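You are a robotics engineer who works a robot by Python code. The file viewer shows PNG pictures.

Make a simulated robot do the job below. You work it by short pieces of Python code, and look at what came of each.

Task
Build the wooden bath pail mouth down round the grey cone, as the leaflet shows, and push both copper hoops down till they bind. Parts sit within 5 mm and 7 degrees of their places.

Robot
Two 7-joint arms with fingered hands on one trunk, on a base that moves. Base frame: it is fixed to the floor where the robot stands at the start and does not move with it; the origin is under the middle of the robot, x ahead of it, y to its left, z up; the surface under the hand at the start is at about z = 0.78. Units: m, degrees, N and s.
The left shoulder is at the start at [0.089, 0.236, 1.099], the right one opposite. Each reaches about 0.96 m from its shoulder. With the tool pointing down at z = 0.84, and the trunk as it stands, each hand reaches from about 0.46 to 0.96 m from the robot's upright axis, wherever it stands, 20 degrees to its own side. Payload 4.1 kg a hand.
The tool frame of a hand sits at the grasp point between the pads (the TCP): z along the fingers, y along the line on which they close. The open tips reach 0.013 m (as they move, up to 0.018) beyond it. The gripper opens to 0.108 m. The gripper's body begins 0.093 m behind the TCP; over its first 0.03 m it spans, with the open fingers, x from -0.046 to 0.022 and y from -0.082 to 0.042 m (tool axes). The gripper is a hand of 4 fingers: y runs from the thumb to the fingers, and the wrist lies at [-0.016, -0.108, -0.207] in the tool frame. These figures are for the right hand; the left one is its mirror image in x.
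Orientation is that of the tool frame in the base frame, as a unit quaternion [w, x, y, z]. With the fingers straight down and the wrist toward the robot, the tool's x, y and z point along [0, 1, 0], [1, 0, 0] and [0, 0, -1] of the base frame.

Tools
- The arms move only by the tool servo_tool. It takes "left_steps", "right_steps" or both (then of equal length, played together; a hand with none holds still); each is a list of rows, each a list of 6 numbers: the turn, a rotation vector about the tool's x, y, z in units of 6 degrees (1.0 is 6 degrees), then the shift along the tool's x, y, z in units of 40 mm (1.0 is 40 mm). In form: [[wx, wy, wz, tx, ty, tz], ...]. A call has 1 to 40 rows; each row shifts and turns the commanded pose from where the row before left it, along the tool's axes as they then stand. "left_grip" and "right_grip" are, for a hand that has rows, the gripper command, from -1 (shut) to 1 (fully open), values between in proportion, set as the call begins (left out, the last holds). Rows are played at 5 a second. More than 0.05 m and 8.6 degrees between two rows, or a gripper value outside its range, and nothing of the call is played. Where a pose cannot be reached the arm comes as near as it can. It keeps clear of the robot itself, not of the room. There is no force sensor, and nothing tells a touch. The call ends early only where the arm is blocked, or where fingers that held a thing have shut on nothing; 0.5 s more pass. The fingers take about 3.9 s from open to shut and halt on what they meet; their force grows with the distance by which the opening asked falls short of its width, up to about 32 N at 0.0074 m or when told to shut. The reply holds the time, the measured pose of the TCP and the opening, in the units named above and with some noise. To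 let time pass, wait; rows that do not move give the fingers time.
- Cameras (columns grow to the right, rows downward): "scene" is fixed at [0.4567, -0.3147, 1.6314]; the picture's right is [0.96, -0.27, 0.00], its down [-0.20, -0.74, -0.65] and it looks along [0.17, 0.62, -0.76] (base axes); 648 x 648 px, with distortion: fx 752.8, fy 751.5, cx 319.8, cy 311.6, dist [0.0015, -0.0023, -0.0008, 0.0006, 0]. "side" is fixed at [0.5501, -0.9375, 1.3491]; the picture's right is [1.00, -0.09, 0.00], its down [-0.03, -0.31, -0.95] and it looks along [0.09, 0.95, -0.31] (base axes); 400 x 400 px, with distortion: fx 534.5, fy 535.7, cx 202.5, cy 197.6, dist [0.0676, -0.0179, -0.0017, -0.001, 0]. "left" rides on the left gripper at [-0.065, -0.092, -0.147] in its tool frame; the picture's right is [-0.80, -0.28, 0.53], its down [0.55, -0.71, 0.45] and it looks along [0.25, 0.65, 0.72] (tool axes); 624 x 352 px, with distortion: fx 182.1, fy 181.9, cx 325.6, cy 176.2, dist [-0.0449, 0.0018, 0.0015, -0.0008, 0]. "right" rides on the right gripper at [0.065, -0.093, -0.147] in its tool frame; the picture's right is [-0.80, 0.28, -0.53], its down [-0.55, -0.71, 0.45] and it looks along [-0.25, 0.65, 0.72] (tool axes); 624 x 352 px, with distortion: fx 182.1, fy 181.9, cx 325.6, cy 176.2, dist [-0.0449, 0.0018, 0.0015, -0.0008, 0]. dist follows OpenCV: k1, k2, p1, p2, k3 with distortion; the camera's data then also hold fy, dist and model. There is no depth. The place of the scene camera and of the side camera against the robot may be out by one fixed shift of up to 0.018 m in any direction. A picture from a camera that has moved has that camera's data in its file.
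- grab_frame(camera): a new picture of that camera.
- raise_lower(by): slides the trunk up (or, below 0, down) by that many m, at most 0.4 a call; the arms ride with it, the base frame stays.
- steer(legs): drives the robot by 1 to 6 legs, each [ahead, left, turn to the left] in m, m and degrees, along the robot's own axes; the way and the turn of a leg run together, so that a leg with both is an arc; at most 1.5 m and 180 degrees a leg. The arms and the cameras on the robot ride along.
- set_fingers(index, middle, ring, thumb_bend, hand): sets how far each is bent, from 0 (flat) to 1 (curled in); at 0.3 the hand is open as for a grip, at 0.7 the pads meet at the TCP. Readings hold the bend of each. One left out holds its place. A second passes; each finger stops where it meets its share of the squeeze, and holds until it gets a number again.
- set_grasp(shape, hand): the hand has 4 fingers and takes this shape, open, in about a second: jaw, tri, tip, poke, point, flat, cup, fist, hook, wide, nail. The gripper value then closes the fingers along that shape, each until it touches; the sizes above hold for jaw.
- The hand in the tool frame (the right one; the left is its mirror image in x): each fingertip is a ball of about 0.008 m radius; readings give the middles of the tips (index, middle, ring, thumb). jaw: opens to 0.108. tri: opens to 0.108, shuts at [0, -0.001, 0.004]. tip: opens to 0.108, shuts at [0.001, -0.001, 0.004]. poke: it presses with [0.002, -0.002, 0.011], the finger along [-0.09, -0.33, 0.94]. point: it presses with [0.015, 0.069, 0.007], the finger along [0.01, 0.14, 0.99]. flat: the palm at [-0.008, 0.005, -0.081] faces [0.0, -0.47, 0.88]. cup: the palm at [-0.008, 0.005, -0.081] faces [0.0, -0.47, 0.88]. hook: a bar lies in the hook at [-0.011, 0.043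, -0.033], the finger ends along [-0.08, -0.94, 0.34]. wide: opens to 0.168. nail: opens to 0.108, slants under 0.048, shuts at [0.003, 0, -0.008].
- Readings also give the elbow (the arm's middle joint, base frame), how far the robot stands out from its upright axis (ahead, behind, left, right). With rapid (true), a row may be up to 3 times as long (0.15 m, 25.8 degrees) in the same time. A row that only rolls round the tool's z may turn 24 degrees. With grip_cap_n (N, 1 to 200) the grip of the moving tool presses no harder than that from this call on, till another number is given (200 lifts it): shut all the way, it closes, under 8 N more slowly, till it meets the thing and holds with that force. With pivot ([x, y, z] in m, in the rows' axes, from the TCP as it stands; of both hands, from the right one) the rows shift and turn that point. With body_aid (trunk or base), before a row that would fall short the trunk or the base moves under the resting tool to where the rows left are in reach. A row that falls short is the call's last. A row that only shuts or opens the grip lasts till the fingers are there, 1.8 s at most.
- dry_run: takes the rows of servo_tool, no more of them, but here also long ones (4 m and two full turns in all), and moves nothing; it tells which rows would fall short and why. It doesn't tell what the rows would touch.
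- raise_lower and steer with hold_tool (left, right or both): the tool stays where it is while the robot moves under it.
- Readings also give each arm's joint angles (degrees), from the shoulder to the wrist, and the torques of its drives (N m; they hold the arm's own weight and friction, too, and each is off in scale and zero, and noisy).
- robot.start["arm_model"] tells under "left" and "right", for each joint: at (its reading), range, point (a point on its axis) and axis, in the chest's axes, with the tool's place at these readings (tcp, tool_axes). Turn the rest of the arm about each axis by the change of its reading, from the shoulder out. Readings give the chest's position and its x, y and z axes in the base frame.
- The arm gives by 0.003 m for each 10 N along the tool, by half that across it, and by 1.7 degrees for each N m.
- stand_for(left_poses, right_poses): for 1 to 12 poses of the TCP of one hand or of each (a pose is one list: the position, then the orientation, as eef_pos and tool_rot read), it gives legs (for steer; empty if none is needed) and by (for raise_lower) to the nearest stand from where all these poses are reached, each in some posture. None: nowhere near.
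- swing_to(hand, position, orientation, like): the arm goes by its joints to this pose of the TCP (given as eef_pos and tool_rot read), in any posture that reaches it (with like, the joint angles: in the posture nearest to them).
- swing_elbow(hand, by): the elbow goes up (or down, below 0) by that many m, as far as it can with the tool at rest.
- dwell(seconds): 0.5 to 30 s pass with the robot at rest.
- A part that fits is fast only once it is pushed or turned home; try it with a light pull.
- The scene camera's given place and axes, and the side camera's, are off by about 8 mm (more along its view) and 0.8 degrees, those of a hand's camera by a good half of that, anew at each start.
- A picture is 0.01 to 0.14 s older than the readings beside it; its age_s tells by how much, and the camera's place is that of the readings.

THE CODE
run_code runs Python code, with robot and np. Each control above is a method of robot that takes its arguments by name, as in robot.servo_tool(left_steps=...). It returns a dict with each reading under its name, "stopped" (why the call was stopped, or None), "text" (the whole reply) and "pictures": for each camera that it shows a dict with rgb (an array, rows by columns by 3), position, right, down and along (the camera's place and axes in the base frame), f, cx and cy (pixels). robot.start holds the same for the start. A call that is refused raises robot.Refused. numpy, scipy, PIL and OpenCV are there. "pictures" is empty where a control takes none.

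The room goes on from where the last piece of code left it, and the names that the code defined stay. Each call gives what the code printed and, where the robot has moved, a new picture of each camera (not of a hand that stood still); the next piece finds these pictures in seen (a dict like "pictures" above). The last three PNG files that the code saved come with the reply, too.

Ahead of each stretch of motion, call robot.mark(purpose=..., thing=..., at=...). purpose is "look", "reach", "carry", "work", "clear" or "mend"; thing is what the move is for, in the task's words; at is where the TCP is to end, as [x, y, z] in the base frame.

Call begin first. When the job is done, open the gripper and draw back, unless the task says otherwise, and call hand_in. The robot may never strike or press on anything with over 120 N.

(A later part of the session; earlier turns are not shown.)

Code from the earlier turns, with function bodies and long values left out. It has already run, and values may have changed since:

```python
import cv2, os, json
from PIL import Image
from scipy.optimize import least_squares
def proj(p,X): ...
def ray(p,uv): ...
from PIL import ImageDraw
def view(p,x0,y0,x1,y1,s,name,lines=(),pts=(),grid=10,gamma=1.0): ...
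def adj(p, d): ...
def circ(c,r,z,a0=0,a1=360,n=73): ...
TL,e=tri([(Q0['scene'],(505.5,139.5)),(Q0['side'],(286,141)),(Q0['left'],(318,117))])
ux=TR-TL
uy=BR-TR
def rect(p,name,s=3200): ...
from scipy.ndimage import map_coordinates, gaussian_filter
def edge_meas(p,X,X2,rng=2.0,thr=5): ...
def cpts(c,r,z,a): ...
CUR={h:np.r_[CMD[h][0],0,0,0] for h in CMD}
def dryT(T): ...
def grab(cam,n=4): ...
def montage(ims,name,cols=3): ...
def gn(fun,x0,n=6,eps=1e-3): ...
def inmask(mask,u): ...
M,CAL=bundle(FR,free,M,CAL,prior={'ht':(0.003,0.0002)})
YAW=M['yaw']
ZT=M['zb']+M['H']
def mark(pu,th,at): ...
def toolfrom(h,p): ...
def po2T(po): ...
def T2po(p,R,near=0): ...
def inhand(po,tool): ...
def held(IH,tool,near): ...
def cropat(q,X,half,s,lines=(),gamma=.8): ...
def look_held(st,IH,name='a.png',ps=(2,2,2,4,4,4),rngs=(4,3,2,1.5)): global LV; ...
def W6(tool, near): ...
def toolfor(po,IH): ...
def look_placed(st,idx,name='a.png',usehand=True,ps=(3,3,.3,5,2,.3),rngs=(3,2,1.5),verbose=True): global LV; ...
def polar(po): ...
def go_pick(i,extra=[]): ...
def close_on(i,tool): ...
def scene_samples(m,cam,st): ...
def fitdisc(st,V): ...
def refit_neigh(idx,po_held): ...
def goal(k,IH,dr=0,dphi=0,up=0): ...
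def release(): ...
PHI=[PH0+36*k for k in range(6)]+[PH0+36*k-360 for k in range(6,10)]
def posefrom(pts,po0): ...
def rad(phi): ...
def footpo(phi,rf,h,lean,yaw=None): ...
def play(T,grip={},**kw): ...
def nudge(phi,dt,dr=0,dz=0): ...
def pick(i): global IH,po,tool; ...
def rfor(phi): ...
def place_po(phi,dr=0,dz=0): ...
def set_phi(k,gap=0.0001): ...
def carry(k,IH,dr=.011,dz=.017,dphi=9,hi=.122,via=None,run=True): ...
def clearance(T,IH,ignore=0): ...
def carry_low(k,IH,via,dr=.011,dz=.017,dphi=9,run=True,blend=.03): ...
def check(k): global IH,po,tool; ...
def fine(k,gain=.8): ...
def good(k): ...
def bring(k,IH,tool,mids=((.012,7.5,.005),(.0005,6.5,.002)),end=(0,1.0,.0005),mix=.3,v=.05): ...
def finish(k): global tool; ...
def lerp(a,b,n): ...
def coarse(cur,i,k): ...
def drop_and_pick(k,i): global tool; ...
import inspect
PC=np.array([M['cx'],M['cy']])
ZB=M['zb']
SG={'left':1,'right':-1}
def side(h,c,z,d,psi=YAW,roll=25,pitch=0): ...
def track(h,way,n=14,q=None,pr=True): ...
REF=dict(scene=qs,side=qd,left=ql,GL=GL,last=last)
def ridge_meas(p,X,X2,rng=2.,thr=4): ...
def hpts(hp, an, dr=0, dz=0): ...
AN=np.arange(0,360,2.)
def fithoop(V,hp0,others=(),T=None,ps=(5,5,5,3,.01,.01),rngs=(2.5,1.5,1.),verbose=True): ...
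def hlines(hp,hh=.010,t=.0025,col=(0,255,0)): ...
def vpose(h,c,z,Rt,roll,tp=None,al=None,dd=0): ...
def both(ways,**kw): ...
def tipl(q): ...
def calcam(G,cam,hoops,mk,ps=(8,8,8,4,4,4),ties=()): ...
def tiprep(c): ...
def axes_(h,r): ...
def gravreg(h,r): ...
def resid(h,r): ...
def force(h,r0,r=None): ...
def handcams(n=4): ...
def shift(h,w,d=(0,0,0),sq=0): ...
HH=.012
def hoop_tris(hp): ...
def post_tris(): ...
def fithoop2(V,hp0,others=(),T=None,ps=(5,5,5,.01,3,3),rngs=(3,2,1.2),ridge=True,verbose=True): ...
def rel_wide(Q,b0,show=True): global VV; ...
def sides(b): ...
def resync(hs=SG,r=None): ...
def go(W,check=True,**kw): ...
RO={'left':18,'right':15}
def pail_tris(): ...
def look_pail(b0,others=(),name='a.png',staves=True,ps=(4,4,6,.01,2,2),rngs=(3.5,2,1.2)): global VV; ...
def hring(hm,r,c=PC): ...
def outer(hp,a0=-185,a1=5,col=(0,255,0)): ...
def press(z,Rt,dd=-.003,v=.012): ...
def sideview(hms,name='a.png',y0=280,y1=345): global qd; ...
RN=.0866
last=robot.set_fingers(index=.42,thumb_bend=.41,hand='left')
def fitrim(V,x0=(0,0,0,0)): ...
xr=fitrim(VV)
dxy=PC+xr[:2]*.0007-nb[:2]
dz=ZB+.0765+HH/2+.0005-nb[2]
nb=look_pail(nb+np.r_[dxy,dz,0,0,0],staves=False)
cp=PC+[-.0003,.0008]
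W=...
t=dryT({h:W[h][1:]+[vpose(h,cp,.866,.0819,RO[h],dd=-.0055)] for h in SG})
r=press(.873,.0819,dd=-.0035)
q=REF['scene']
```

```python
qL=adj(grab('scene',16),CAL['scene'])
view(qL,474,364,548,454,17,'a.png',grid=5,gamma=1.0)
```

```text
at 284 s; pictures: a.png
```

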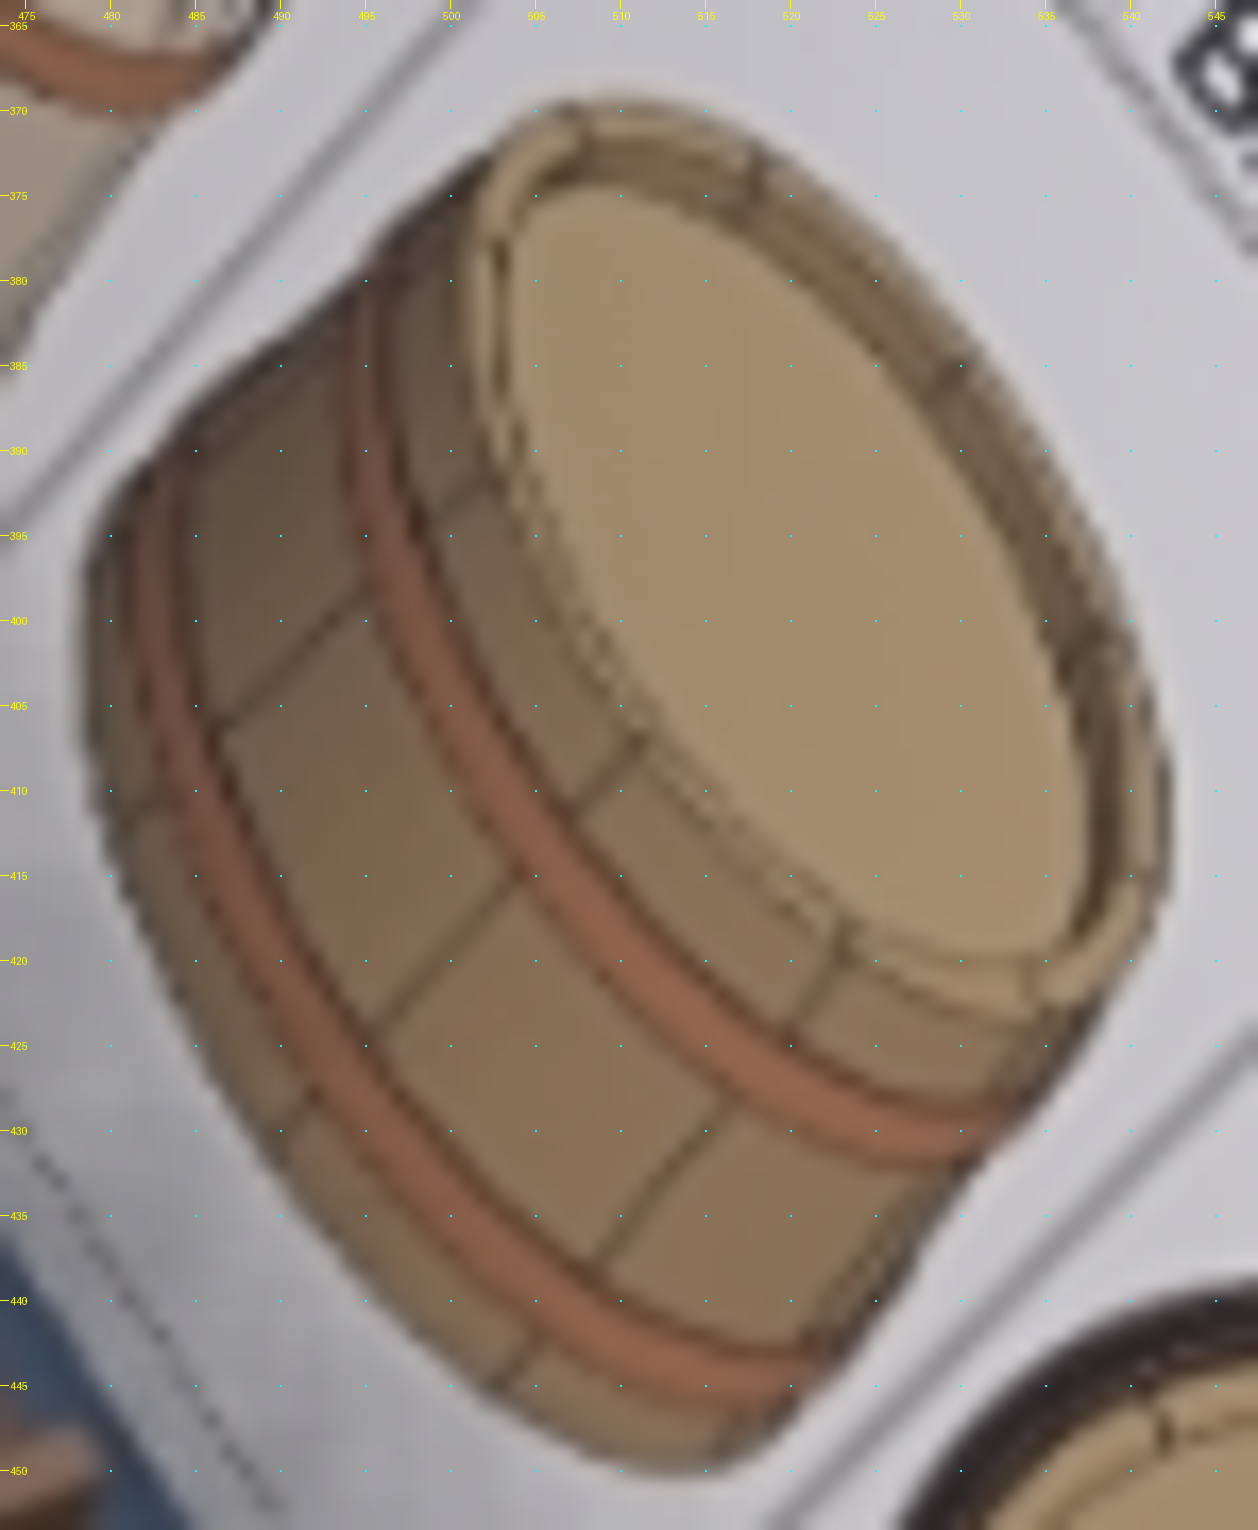

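```python
print(TL,ux,uy)
G=grab('scene',16)
nrm=np.cross(ux,uy);ex=ux/np.linalg.norm(ux);ey=uy-ex*(uy@ex);ey/=np.linalg.norm(ey)
def onsheet(p,uv):
    d=np.array(ray(p,*uv) if len(inspect.signature(ray).parameters)==3 else ray(p,uv)).ravel()[-3:];return p['position']+d*((TL-p['position'])@nrm)/(d@nrm)
C0=onsheet(G,(510,410))
def rectc(p,C0,half=.055,n=1100):
    a,b_=np.meshgrid(np.linspace(-half,half,n),np.linspace(-half,half,n));uv=proj(p,C0+a.reshape(-1,1)*ex+b_.reshape(-1,1)*ey).reshape(n,n,2).astype(np.float32)
    return cv2.remap(p['rgbf'],uv[...,0],uv[...,1],cv2.INTER_LANCZOS4)
RI=rectc(G,C0)
im=Image.fromarray(np.clip(RI*1.2,0,255).astype(np.uint8));d=ImageDraw.Draw(im)
for v in range(0,1100,50): d.line([(0,v),(12,v)],fill=(255,0,0));d.text((14,v-5),str(v),fill=(255,0,0));d.line([(v,0),(v,12)],fill=(255,0,0));d.text((v-8,14),str(v),fill=(255,0,0))
im.save('a.png')
```

```text
[0.8937 0.3689 1.0451] [ 0.0577 -0.405  -0.002 ] [-0.1431 -0.0231 -0.2567]
at 284 s; pictures: a.png
```

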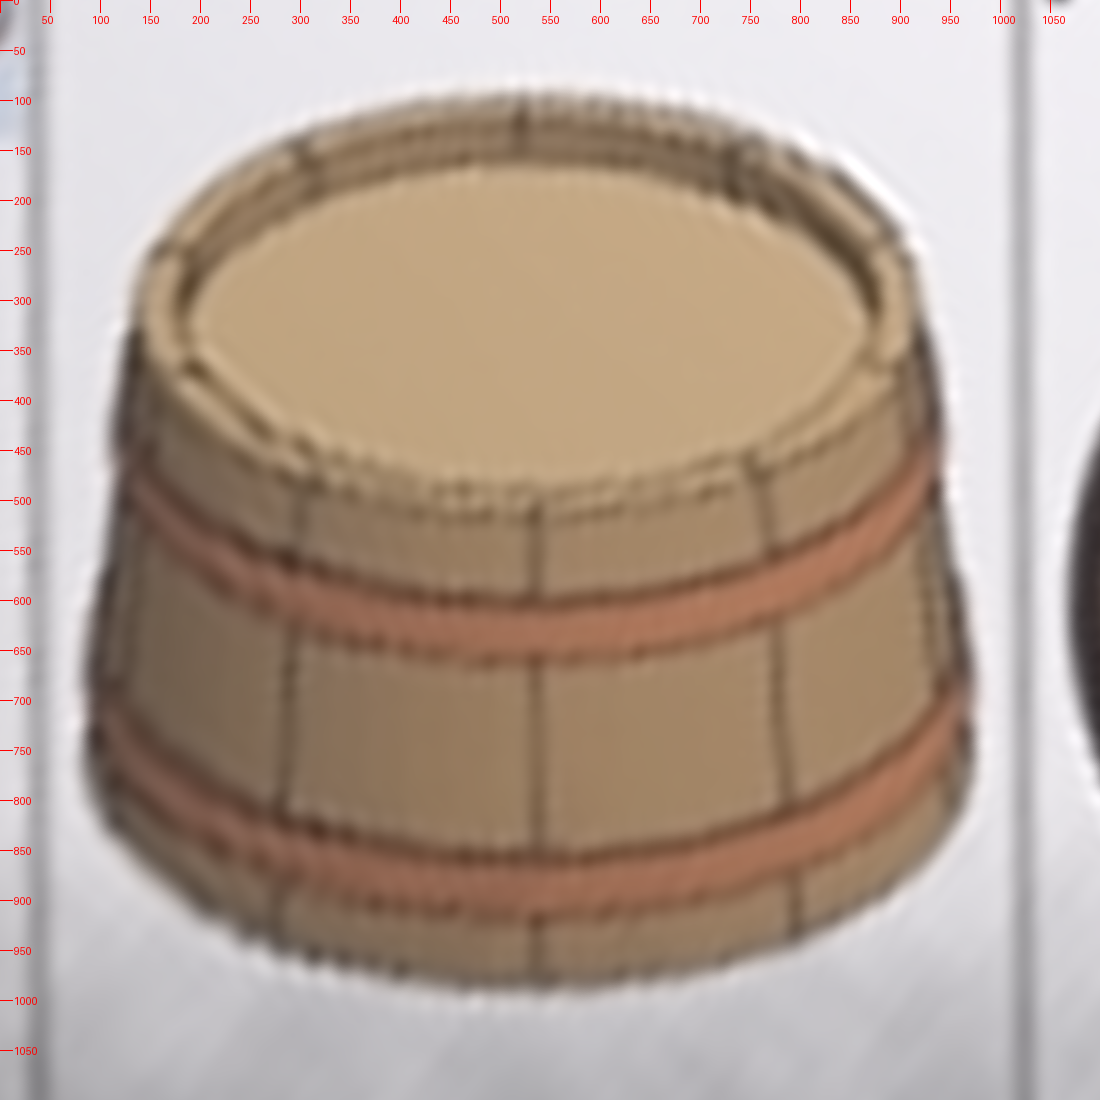

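```python
def plot(curves,name,xr,W_=1400,H_=420,step=5):
    im=Image.new('RGB',(W_,H_*len(curves)),'white');d=ImageDraw.Draw(im)
    for k,cs in enumerate(curves):
        for x in np.arange(xr[0],xr[1]+.1,step): u=(x-xr[0])/(xr[1]-xr[0])*W_;d.line([(u,k*H_),(u,(k+1)*H_)],fill=(215,215,215));d.text((u+2,k*H_+2),f'{x:g}',fill='black')
        for (x,y),col in zip(cs,('black','red','blue','green')):
            lo,hi=np.min(y),np.max(y);d.line([((a-xr[0])/(xr[1]-xr[0])*W_,(k+1)*H_-15-(b_-lo)/(hi-lo)*(H_-35)) for a,b_ in zip(x,y)],fill=col,width=2)
    im.save(name)
hs=np.arange(-8,110,.25)
def realprof(q,ans,c=PC):
    P=[]
    for a in ans:
        X=cpts(c,.08415-.094e-3*hs,ZB+hs*1e-3,np.full(len(hs),a));u=proj(q,X);P.append(np.stack([map_coordinates(q['rgbf'][...,k],[u[:,1],u[:,0]],order=3) for k in range(3)],1))
    return np.mean(P,0)
# leaflet: fit ortho view to dark lines
def lp(x,r,z,a):
    a=np.radians(a);X=r*np.cos(a);Y=r*np.sin(a);u=x[2]*X;v=-x[3]*Y-x[4]*z;return np.c_[x[0]+u+x[5]*v,x[1]+v+x[6]*u]
lum=gaussian_filter(RI.mean(2),2)
def dark(x,r,z,a,rng=10):
    u=lp(x,r,z,a);t=lp(x,r,z,a+.1)-u;t/=np.linalg.norm(t,axis=1)[:,None];n=np.c_[t[:,1],-t[:,0]];ss=np.arange(-rng-10,rng+10.1,.5)
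    p=u[:,None,None]+ss[None,:,None,None]*n[:,None,None]+np.arange(-12,13,4)[None,None,:,None]*t[:,None,None];pr=map_coordinates(lum,[p[...,1],p[...,0]],order=1).mean(2)
    g=pr[:,:-40]+pr[:,40:]-2*pr[:,20:-20];i=g.argmax(1);return u+ss[20:-20][i][:,None]*n,n
x=np.array([533,745,5.15,2.78,4.38,.005,-.005,82.4,70.4,27.6,15.6]);an=np.arange(-150,-29,3.);af=np.arange(0,360,4.)
ro=lambda z:84.15-.094*z
def curves(x): return [(74.75,100,an),(66.65,100,af),(ro(x[7])+1.4,x[7],an),(ro(x[8])+2.5,x[8],an),(ro(x[9])+1.4,x[9],an),(ro(x[10])+2.5,x[10],an),(84.15,0,np.arange(-170,-9,3.))]
for it in range(3):
    me=[dark(x,*c_,rng=(10,7,6)[it]) for c_ in curves(x)]
    s=least_squares(lambda x:np.concatenate([((lp(x,*c_)-u)*n).sum(1) for c_,(u,n) in zip(curves(x),me)]),x,loss='soft_l1');x=s.x
print(x.round(2),'mid',x[7:9].mean(),x[9:].mean(),'check scale',np.hypot(x[3],x[4])/x[2],'elev',np.degrees(np.arctan2(x[3],x[4])),np.median(abs(s.fun)))
LP=np.mean([np.stack([map_coordinates(RI[...,k],lp(x,ro(hs),hs,np.full(len(hs),a)).T[::-1],order=1) for k in range(3)],1) for a in np.r_[-120:-96:2.,-84:-59:2.]],0)
qd=adj(grab('side',16),CAL['side']);P1=realprof(qd,np.arange(-106,-92,1.));P2=realprof(qd,np.arange(-150,-134,1.))
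cv=lambda P:[(hs,np.minimum(P.mean(1),np.median(P.mean(1))*1.9)),(hs,P[:,0]-P[:,1]*np.median(P[:,0]/P[:,1]))]
plot([cv(LP),cv(P1),cv(P2)],'a.png',(-10,110))
```

```text
[530.96 748.11   5.19   2.78   4.39   0.01  -0.    82.38  70.75  27.31  15.65] mid 76.56494204503167 21.480392407804597 check scale 0.9993877027168035 elev 32.34439968072667 1.4641091928854308
at 284 s; pictures: a.png
```

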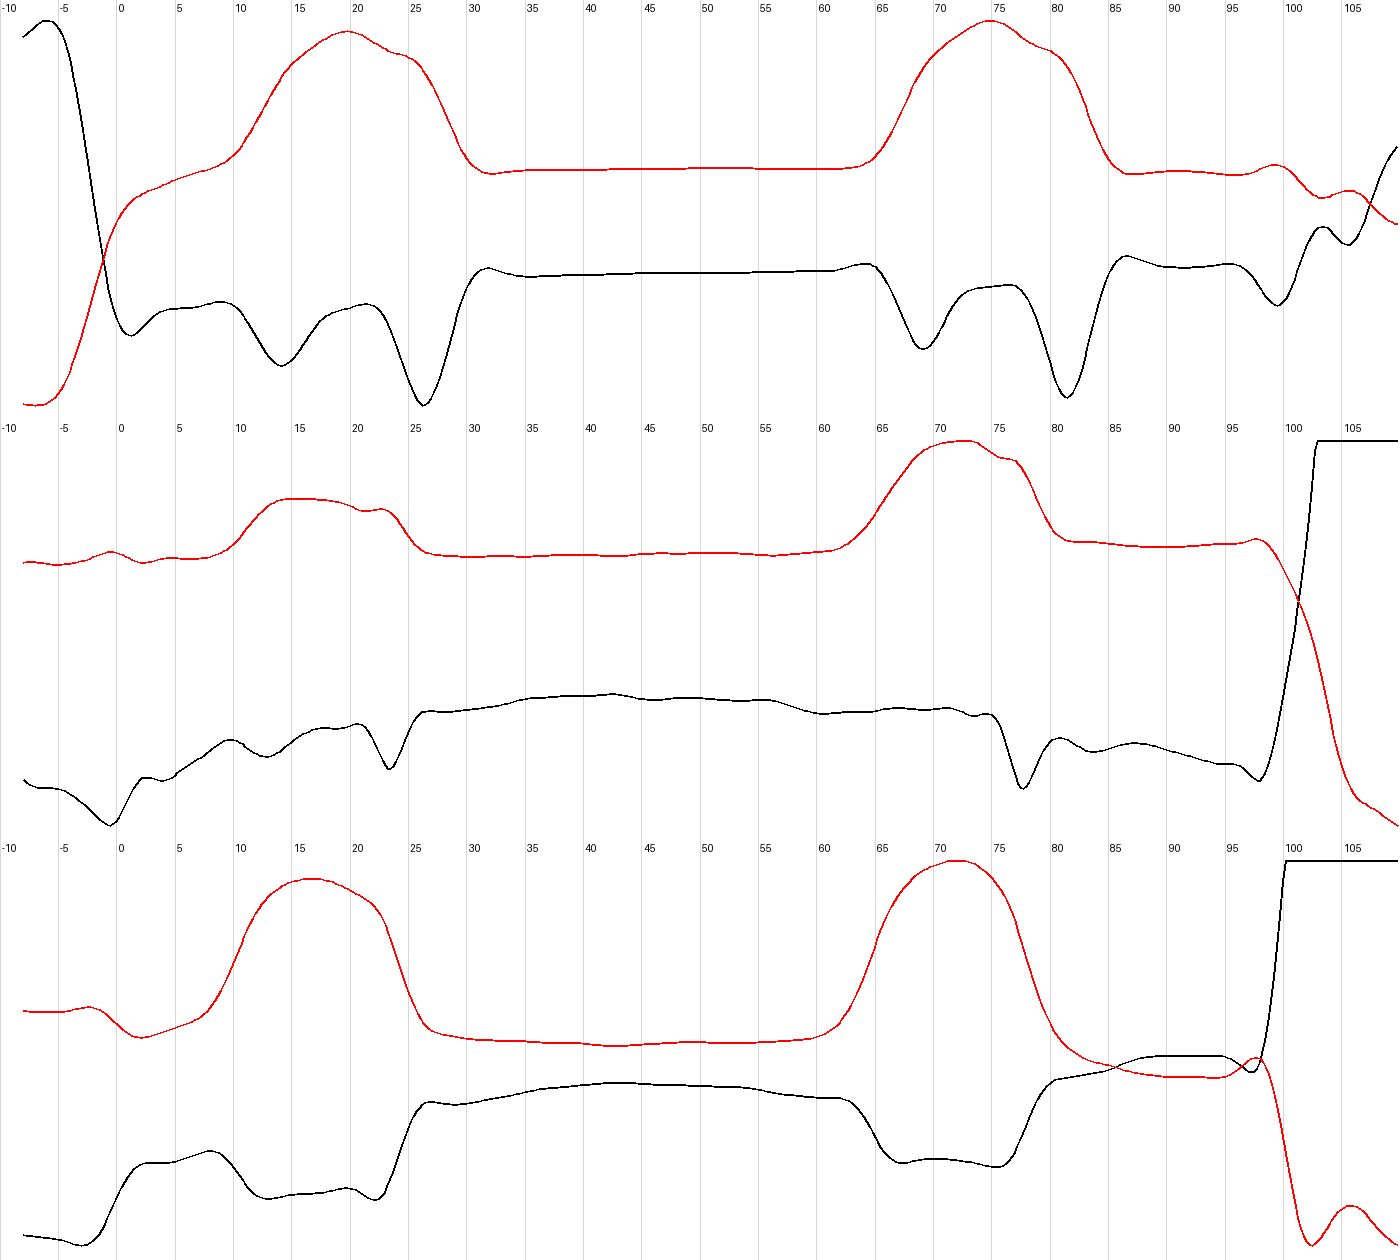

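```python
C1=onsheet(G,(554,478));R2=rectc(G,C1,half=.058,n=700)
qs=adj(grab('scene',10),CAL['scene']);Q=handcams(6)
def topview(q,z,half=.09,n=700,c=PC):
    a,b_=np.meshgrid(np.linspace(-half,half,n),np.linspace(half,-half,n));X=np.r_[c,z]+a.reshape(-1,1)*rad(YAW-90)+b_.reshape(-1,1)*rad(YAW);uv=proj(q,X).reshape(n,n,2).astype(np.float32)
    im=Image.fromarray(np.clip(cv2.remap(q.get('rgbf',q['rgb']),uv[...,0],uv[...,1],cv2.INTER_CUBIC),0,255).astype(np.uint8));d=ImageDraw.Draw(im)
    for k in range(10):
        t=np.radians(18+36*k);d.line([((n-1)/2*(1+r_/half*np.cos(t)),(n-1)/2*(1-r_/half*np.sin(t))) for r_ in(.077,.086)],fill=(0,255,0))
    return im
montage([Image.fromarray(np.clip(R2,0,255).astype(np.uint8)),topview(qs,ZT),topview(Q['left'],ZT),topview(adj(robot.start['pictures']['scene'],CAL['scene']),M['zd'])],'a.png',cols=2)
rect(G,'b.png') if False else None
print(PHI)
a,b_=np.meshgrid(np.linspace(0,1,1400),np.linspace(0,1,1000));uv=proj(REF['scene'] if False else G,TL+a.reshape(-1,1)*ux+b_.reshape(-1,1)*uy).reshape(1000,1400,2).astype(np.float32)
Image.fromarray(cv2.remap(G['rgb'],uv[...,0],uv[...,1],cv2.INTER_CUBIC)).save('b.png')
```

```text
[-84.8, -48.8, -12.799999999999997, np.float64(22.54609838694961), np.float64(58.39329102733828), np.float64(93.4501216074002), np.float64(-231.57082229395576), np.float64(-196.04146963013596), np.float64(-160.80584319219562), -123.49]
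at 284 s; pictures: a.png, b.png
```

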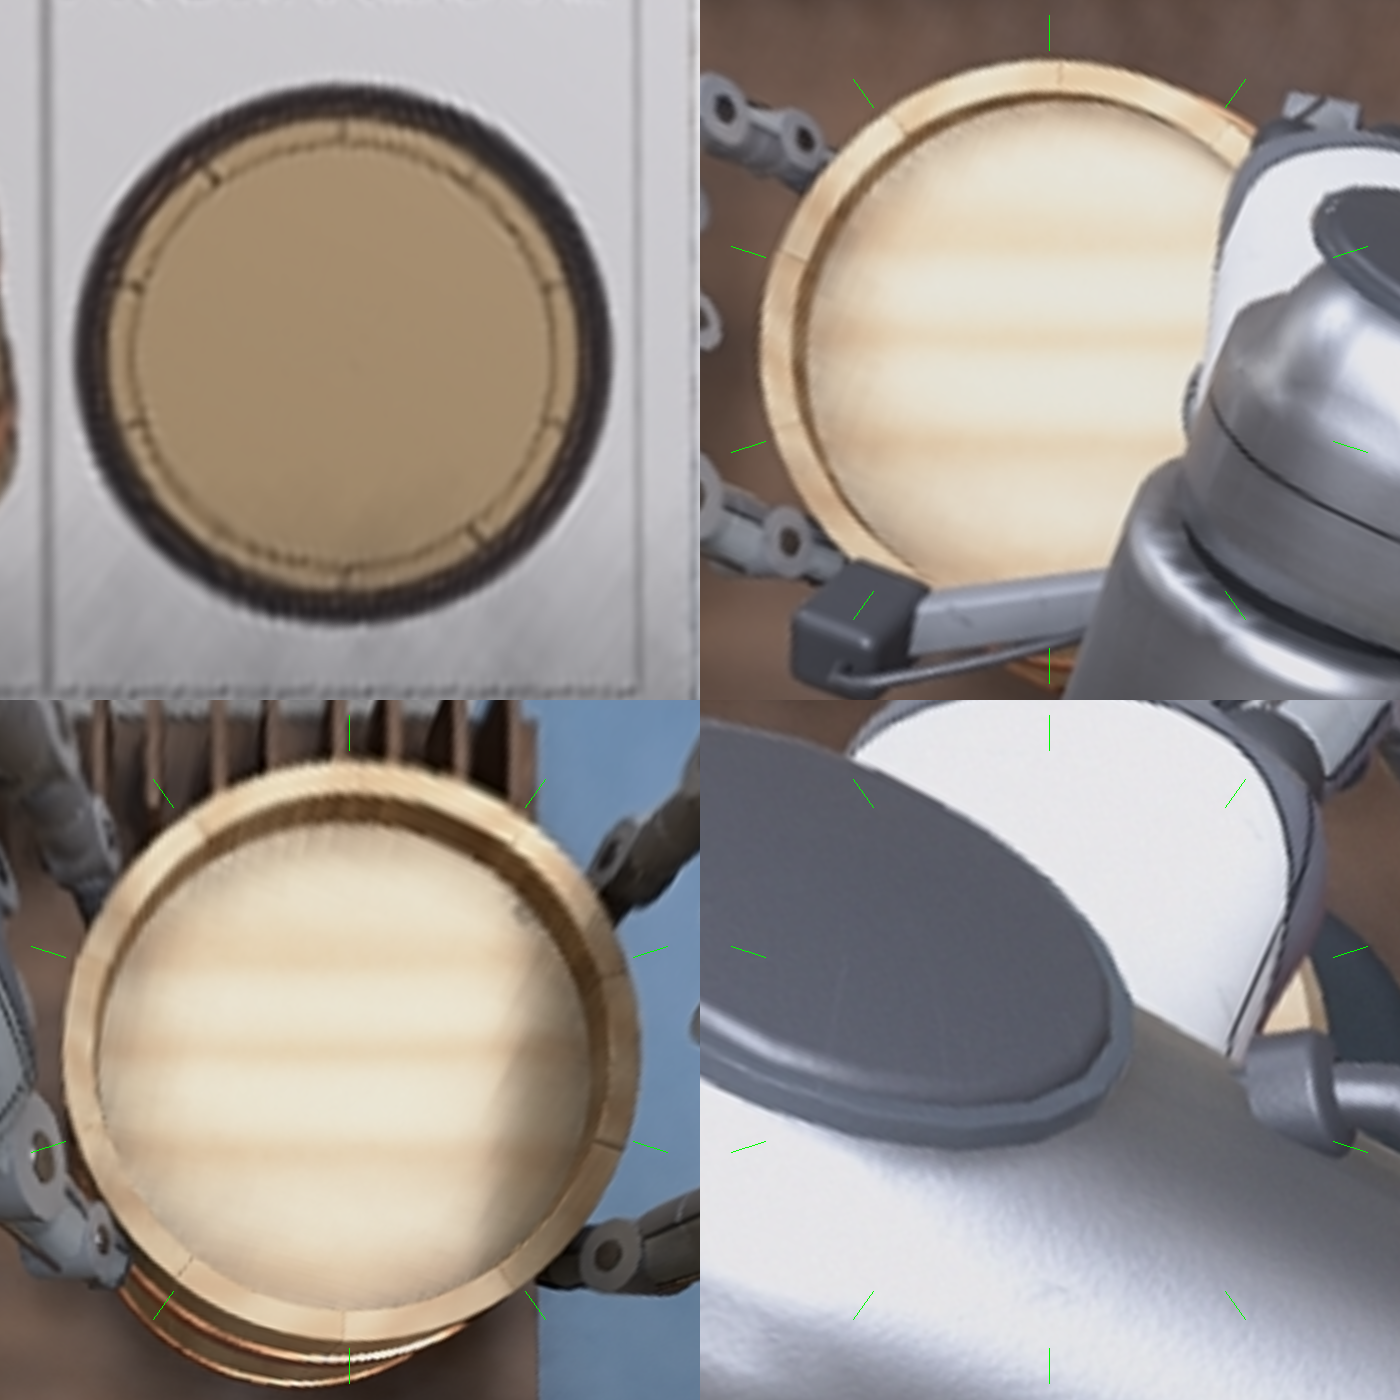

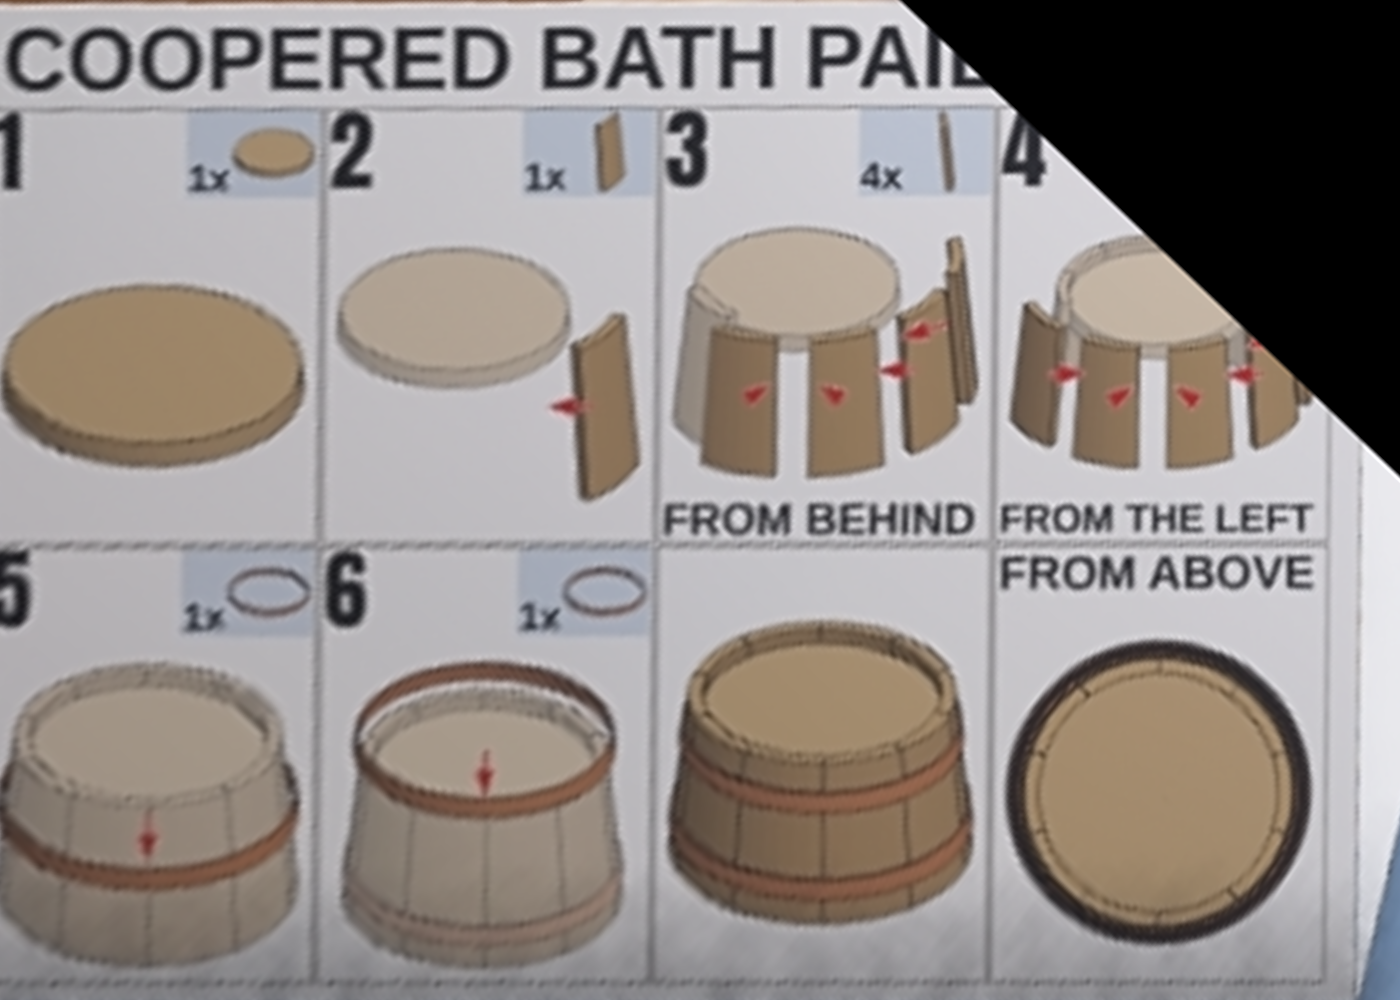

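```python
def sil(x,r,z,a,rng=16):
    u=lp(x,r,z,a);t=lp(x,r,z,a+.1)-u;t/=np.linalg.norm(t,axis=1)[:,None];n=np.c_[t[:,1],-t[:,0]];n*=np.sign(((lp(x,r+1,z,a)-u)*n).sum(1))[:,None];ss=np.arange(-rng-4,rng+4.1,.5)
    p=u[:,None,None]+ss[None,:,None,None]*n[:,None,None]+np.arange(-12,13,4)[None,None,:,None]*t[:,None,None];pr=map_coordinates(gaussian_filter(RI[...,2],2),[p[...,1],p[...,0]],order=1).mean(2)
    g=pr[:,16:]-pr[:,:-16];i=g.argmax(1);return u+ss[8:-8][i][:,None]*n,n
def curves2(x,g=.15,t=2.2): return [(74.75,100,an),(66.65,100,np.arange(-160,-19,3.)),(ro(x[7])+g+t/2,x[7],an),(ro(x[8])+g+t,x[8],an),(ro(x[9])+g+t/2,x[9],an),(ro(x[10])+g+t,x[10],an)]
sc_=[(84.15,0,np.arange(-174,-5,2.)),(74.75,100,np.arange(10,171,2.))]
for usedark in(1,0):
    y=np.r_[x,5.]
    for it in range(2):
        me=[dark(y,*c_,rng=7) for c_ in curves2(y)];ms=[sil(y,*c_) for c_ in sc_]
        def f(y,parts=False):
            r=[((lp(y,*c_)-u)*n).sum(1)*(1 if usedark or i>1 or parts else 0) for i,(c_,(u,n)) in enumerate(zip(curves2(y),me))]+[((lp(y,*c_)-u)*n).sum(1)+y[11] for c_,(u,n) in zip(sc_,ms)]
            return r if parts else np.concatenate(r)
        y=least_squares(f,y,loss='soft_l1').x
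    print(y.round(2),'mid',y[7:9].mean().round(2),y[9:11].mean().round(2),'scale',(np.hypot(y[3],y[4])/y[2]).round(4),'elev',np.degrees(np.arctan2(y[3],y[4])).round(2),[round(float(np.median(v)),2) for v in f(y,True)])
def bandmid(q,ans,h0,c=PC):
    P=realprof(q,ans,c);red=P[:,0]/P[:,1];m=abs(hs-h0)<13;out=m&(abs(hs-h0)>9.7);base=np.polyval(np.polyfit(hs[out],red[out],1),hs);s=(red-base)*m
    s=np.clip(s/np.median(s[abs(hs-h0)<4]),0,1);s=np.clip((s-.2)/.6,0,1);cen=(s*hs).sum()/s.sum()
    a=np.mean(ans);d=q['position']-cpts(c,.08,ZB+h0*1e-3,np.array([a]))[0];k=d[2]/(d@rad(a));return round(cen+1.1*k/(1+.094*k),2),round(s.sum()*.25,1)
qd=adj(grab('side',16),CAL['side'])
for ans in(np.arange(-160,-148,1.),np.arange(-148,-134,1.),np.arange(-110,-98,1.),np.arange(-98,-86,1.),np.arange(-86,-72,1.)):
    print(ans.mean(),'wide',bandmid(qd,ans,17.7),'narrow',bandmid(qd,ans,72))
for ans in(np.arange(-134,-110,1.),np.arange(-72,-55,1.),np.arange(-55,-40,1.),np.arange(-40,-25,1.)): print(ans.mean(),'wide',bandmid(qd,ans,17.7))
```

```text
[531.88 754.11   5.29   2.85   4.51   0.01  -0.01  82.7   71.38  29.06  17.67  -1.28] mid 77.04 23.36 scale 1.0081 elev 32.29 [1.9, -2.1, -0.07, 0.07, -0.04, 0.04, -0.36, 0.14]
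[531.08 751.26   5.29   2.87   4.45   0.    -0.    83.35  71.93  29.09  17.57   0.04] mid 77.64 23.33 scale 1.0 elev 32.78 [-1.91, -5.96, -0.17, 0.06, -0.06, -0.01, -0.12, -0.03]
-154.5 wide (np.float64(17.57), np.float64(11.9)) narrow (np.float64(72.24), np.float64(11.5))
-141.5 wide (np.float64(18.22), np.float64(12.9)) narrow (np.float64(72.46), np.float64(12.2))
-104.5 wide (np.float64(18.63), np.float64(13.0)) narrow (np.float64(73.07), np.float64(12.6))
-92.5 wide (np.float64(18.33), np.float64(13.6)) narrow (np.float64(73.06), np.float64(13.1))
-79.5 wide (np.float64(18.55), np.float64(13.5)) narrow (np.float64(72.81), np.float64(13.6))
-122.5 wide (np.float64(18.51), np.float64(13.2))
-64.0 wide (np.float64(18.66), np.float64(12.8))
-48.0 wide (np.float64(18.12), np.float64(11.4))
-33.0 wide (np.float64(17.89), np.float64(11.2))
at 284 s; pictures: none, as the robot has not moved
```

```python
def lprof(x,r,z,ans,ss):
    P=[]
    for a in ans:
        u=lp(x,r,z,np.array([a]))[0];t=lp(x,r,z,np.array([a+.1]))[0]-u;t/=np.linalg.norm(t);n=np.array([t[1],-t[0]]);n*=np.sign((lp(x,r+1,z,np.array([a]))[0]-u)@n)
        p=u+ss[:,None]*n;P.append(np.stack([map_coordinates(RI[...,k],p.T[::-1],order=1) for k in range(3)],1))
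    return np.mean(P,0)
ss=np.arange(-45,45.1,.5);cs=[]
for nm,r_,z_,ans in(('base',84.15,0,np.r_[-120:-96:1.,-84:-59:1.]),('far rim',74.75,100,np.r_[60:85:1.,96:120:1.]),('near rim',74.75,100,np.r_[-120:-96:1.,-84:-59:1.])):
    P=lprof(x,r_,z_,ans,ss)
    if nm=='base': wood=P[(ss>-40)&(ss<-25)].mean(0)
    if nm!='near rim': bg=P[ss>35].mean(0)
    ab=np.linalg.lstsq(np.c_[wood,bg],P.T,rcond=None)[0];cs.append([(ss,ab.sum(0)),(ss,ab[0]),(ss,ab[1])]);print(nm,wood,bg,ab.sum(0).min().round(2),ss[ab.sum(0).argmin()])
plot(cs,'a.png',(-45,45))
# aspect from the top view
g2=gaussian_filter(R2.mean(2),1.5);a=np.radians(np.arange(0,360,3.));rr=np.arange(250,290,.25);pr=map_coordinates(g2,[353+rr[None]*np.sin(a)[:,None],343+rr[None]*np.cos(a)[:,None]],order=1);re=rr[8:-8][(pr[:,16:]-pr[:,:-16]).argmax(1)]
co=np.linalg.lstsq(np.c_[a*0+1,np.cos(a),np.sin(a),np.cos(2*a),np.sin(2*a)],re,rcond=None)[0];print(co,'vertical/horizontal',(co[0]-co[3])/(co[0]+co[3]))
```

```text
base [115.8158  95.3114  76.247 ] [163.5592 161.801  164.8803] 0.79 -0.5
far rim [115.8158  95.3114  76.247 ] [196.5871 194.9862 198.8514] 0.96 -25.0
near rim [115.8158  95.3114  76.247 ] [196.5871 194.9862 198.8514] 1.07 2.5
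[270.1479  -0.043    1.5205  -0.6691  -0.0021] vertical/horizontal 1.0049659348769033
at 284 s; pictures: a.png
```

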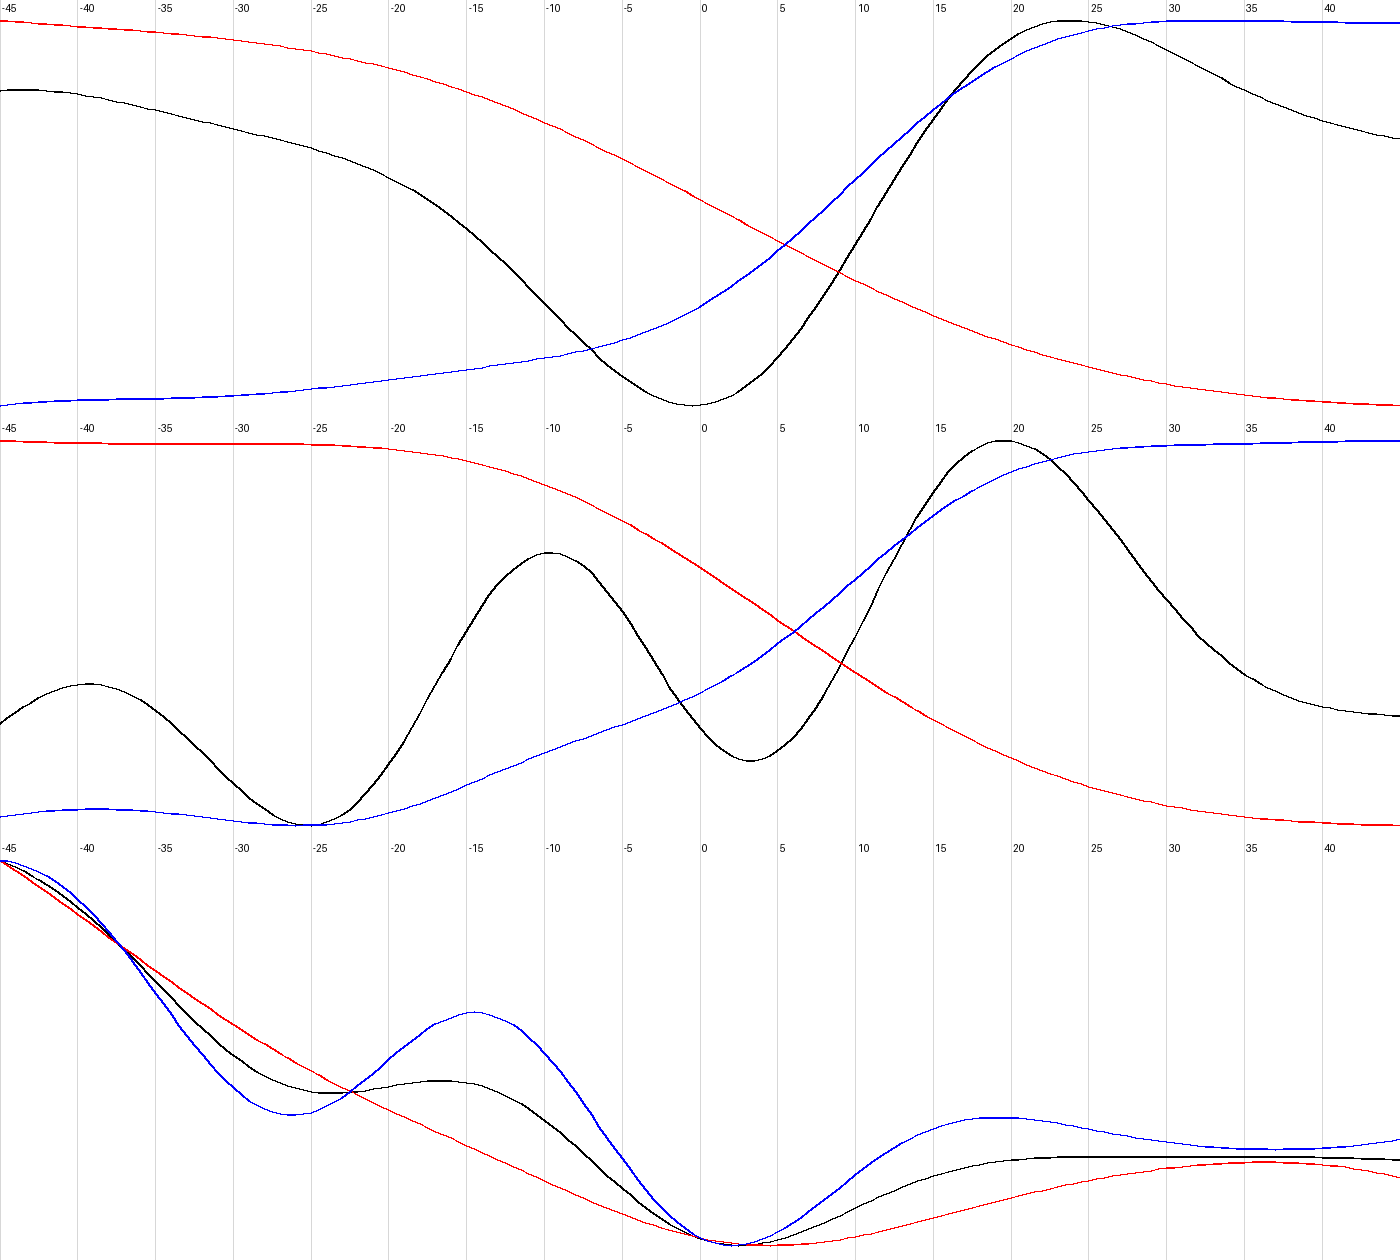

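```python
W={h:[CUR[h],vpose(h,cp,.877,.0826,RO[h],dd=-.001),vpose(h,cp,.877,RN,RO[h],dd=.004),vpose(h,cp,.8635,RN,RO[h],dd=.004),vpose(h,cp,.8635,RN,RO[h],dd=-.0045)] for h in SG}
mark('reach','narrow copper hoop',W['left'][-1]);r=go(W,v=.03,acc=.04,blend=.002);tiprep(PC);R0=last
def heights(q,sets=(np.arange(-148,-134,1.),np.arange(-108,-98,1.),np.arange(-98,-86,1.))):
    for ans in sets: print(ans.mean(),'wide',bandmid(q,ans,17.7),'narrow',bandmid(q,ans,72))
qd0=adj(grab('side',10),CAL['side']);heights(qd0)
assert not r['stopped']
W={h:[CUR[h],shift(h,CUR[h],(0,0,.0045))] for h in SG}
mark('work','narrow copper hoop',W['left'][-1]);r=go(W,check=False,v=.008,acc=.02);tiprep(PC)
qd=adj(grab('side',10),CAL['side']);heights(qd)
L=outer(hring(.0185,.0832))+outer(hring(.073,.0778))+[(circ(PC,.084,ZB,-185,5),(255,255,0)),(circ(PC,.0746,ZT),(255,255,0))]
montage([view(q,124,245,224,345,8,'/tmp/t.jpg',lines=LL,grid=0,gamma=.55) for LL in(L,()) for q in(qd0,qd)],'a.png',cols=2)
```

```text
left pos [0.5792 0.0634 0.8647] err mm [-0.4  2.2 -1.2] rot err [0.26 0.08 0.01] w 0.076 q [56.9, 44.9, -60.7, 131.9, 35.3, -94.6, 108.2]
   tips [[-0.008, 0.0462, 0.0044], [0.0098, -0.0046, -0.0504], [0.0272, -0.0072, -0.06], [0.0049, -0.0434, 0.0025]] bend [0.42, 0.93, 0.95, 0.43] tq [20.86, 1.95, 9.3, 4.03, -1.32, 2.29, 0.49]
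right pos [ 0.598  -0.0834  0.8662] err mm [-0.1 -3.3 -0.1] rot err [-0.34  0.11  0.08] w 0.0801 q [67.5, 54.3, -57.4, 111.7, -124.4, 73.6, -101.9]
   tips [[0.0097, 0.046, 0.0046], [-0.0093, -0.0042, -0.0508], [-0.0271, -0.0069, -0.0597], [-0.0047, -0.048, 0.0027]] bend [0.41, 0.93, 0.95, 0.41] tq [14.63, 3.5, 9.63, 1.87, 1.65, -3.25, 0.41]
clock 286.9 stopped None chest [0.0049, -0.0005, 1.0883]
left force [ 0.6 -6.9 -1.1]
right force [-1.6  8.3 -1.3]
left tips r [85.2 84.4] ang [ 63.9 128.4] z [0.8612 0.8624] deflect mm [[0.2, 0.1, 1.0], [0.1, 3.2, -0.3]]
right tips r [84.8 85.3] ang [ -49. -117.] z [0.863  0.8637] deflect mm [[0.8, 1.5, 0.4], [0.3, -0.4, -0.1]]
-141.5 wide (np.float64(18.15), np.float64(12.8)) narrow (np.float64(71.95), np.float64(11.6))
-103.5 wide (np.float64(18.1), np.float64(12.7)) narrow (np.float64(72.99), np.float64(13.5))
-92.5 wide (np.float64(17.85), np.float64(13.0)) narrow (np.float64(72.79), np.float64(13.4))
left pos [0.5807 0.0643 0.8679] err mm [ 1.1  3.1 -2.5] rot err [0.32 0.22 0.31] w 0.0764 q [57.3, 44.8, -60.4, 132.1, 35.8, -95.4, 108.5]
   tips [[-0.008, 0.0462, 0.0044], [0.0098, -0.0046, -0.0504], [0.0272, -0.0072, -0.06], [0.0049, -0.0444, 0.0027]] bend [0.42, 0.93, 0.95, 0.43] tq [22.53, 1.24, 10.33, 4.46, -1.87, 2.47, 0.44]
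right pos [ 0.5993 -0.0832  0.8678] err mm [ 1.2 -3.1 -3. ] rot err [-0.28  0.04 -0.01] w 0.0799 q [67.8, 54.4, -57.3, 111.8, -124.1, 73.8, -101.9]
   tips [[0.01, 0.0471, 0.005], [-0.0093, -0.0042, -0.0508], [-0.0271, -0.0069, -0.0597], [-0.005, -0.0474, 0.0028]] bend [0.41, 0.93, 0.95, 0.4] tq [15.71, 3.78, 10.76, 1.84, 1.51, -3.35, 0.34]
clock 288.1 stopped None chest [0.0052, -0.0002, 1.0864]
left force [-0.1 -0.2  2.7]
right force [ 0.  -0.7  2.3]
left tips r [86.9 84.3] ang [ 63.3 127.9] z [0.8643 0.8656] deflect mm [[0.2, 0.1, 1.0], [0.1, 2.2, -0.1]]
right tips r [86.  84.5] ang [ -47.5 -115.8] z [0.8643 0.865 ] deflect mm [[1.1, 2.6, 0.8], [0.0, 0.2, 0.0]]
-141.5 wide (np.float64(19.87), np.float64(12.0)) narrow (np.float64(73.97), np.float64(11.2))
-103.5 wide (np.float64(19.96), np.float64(12.9)) narrow (np.float64(74.28), np.float64(13.7))
-92.5 wide (np.float64(19.39), np.float64(13.4)) narrow (np.float64(74.06), np.float64(13.7))
at 288 s; pictures: scene, right, left, side, a.png
```

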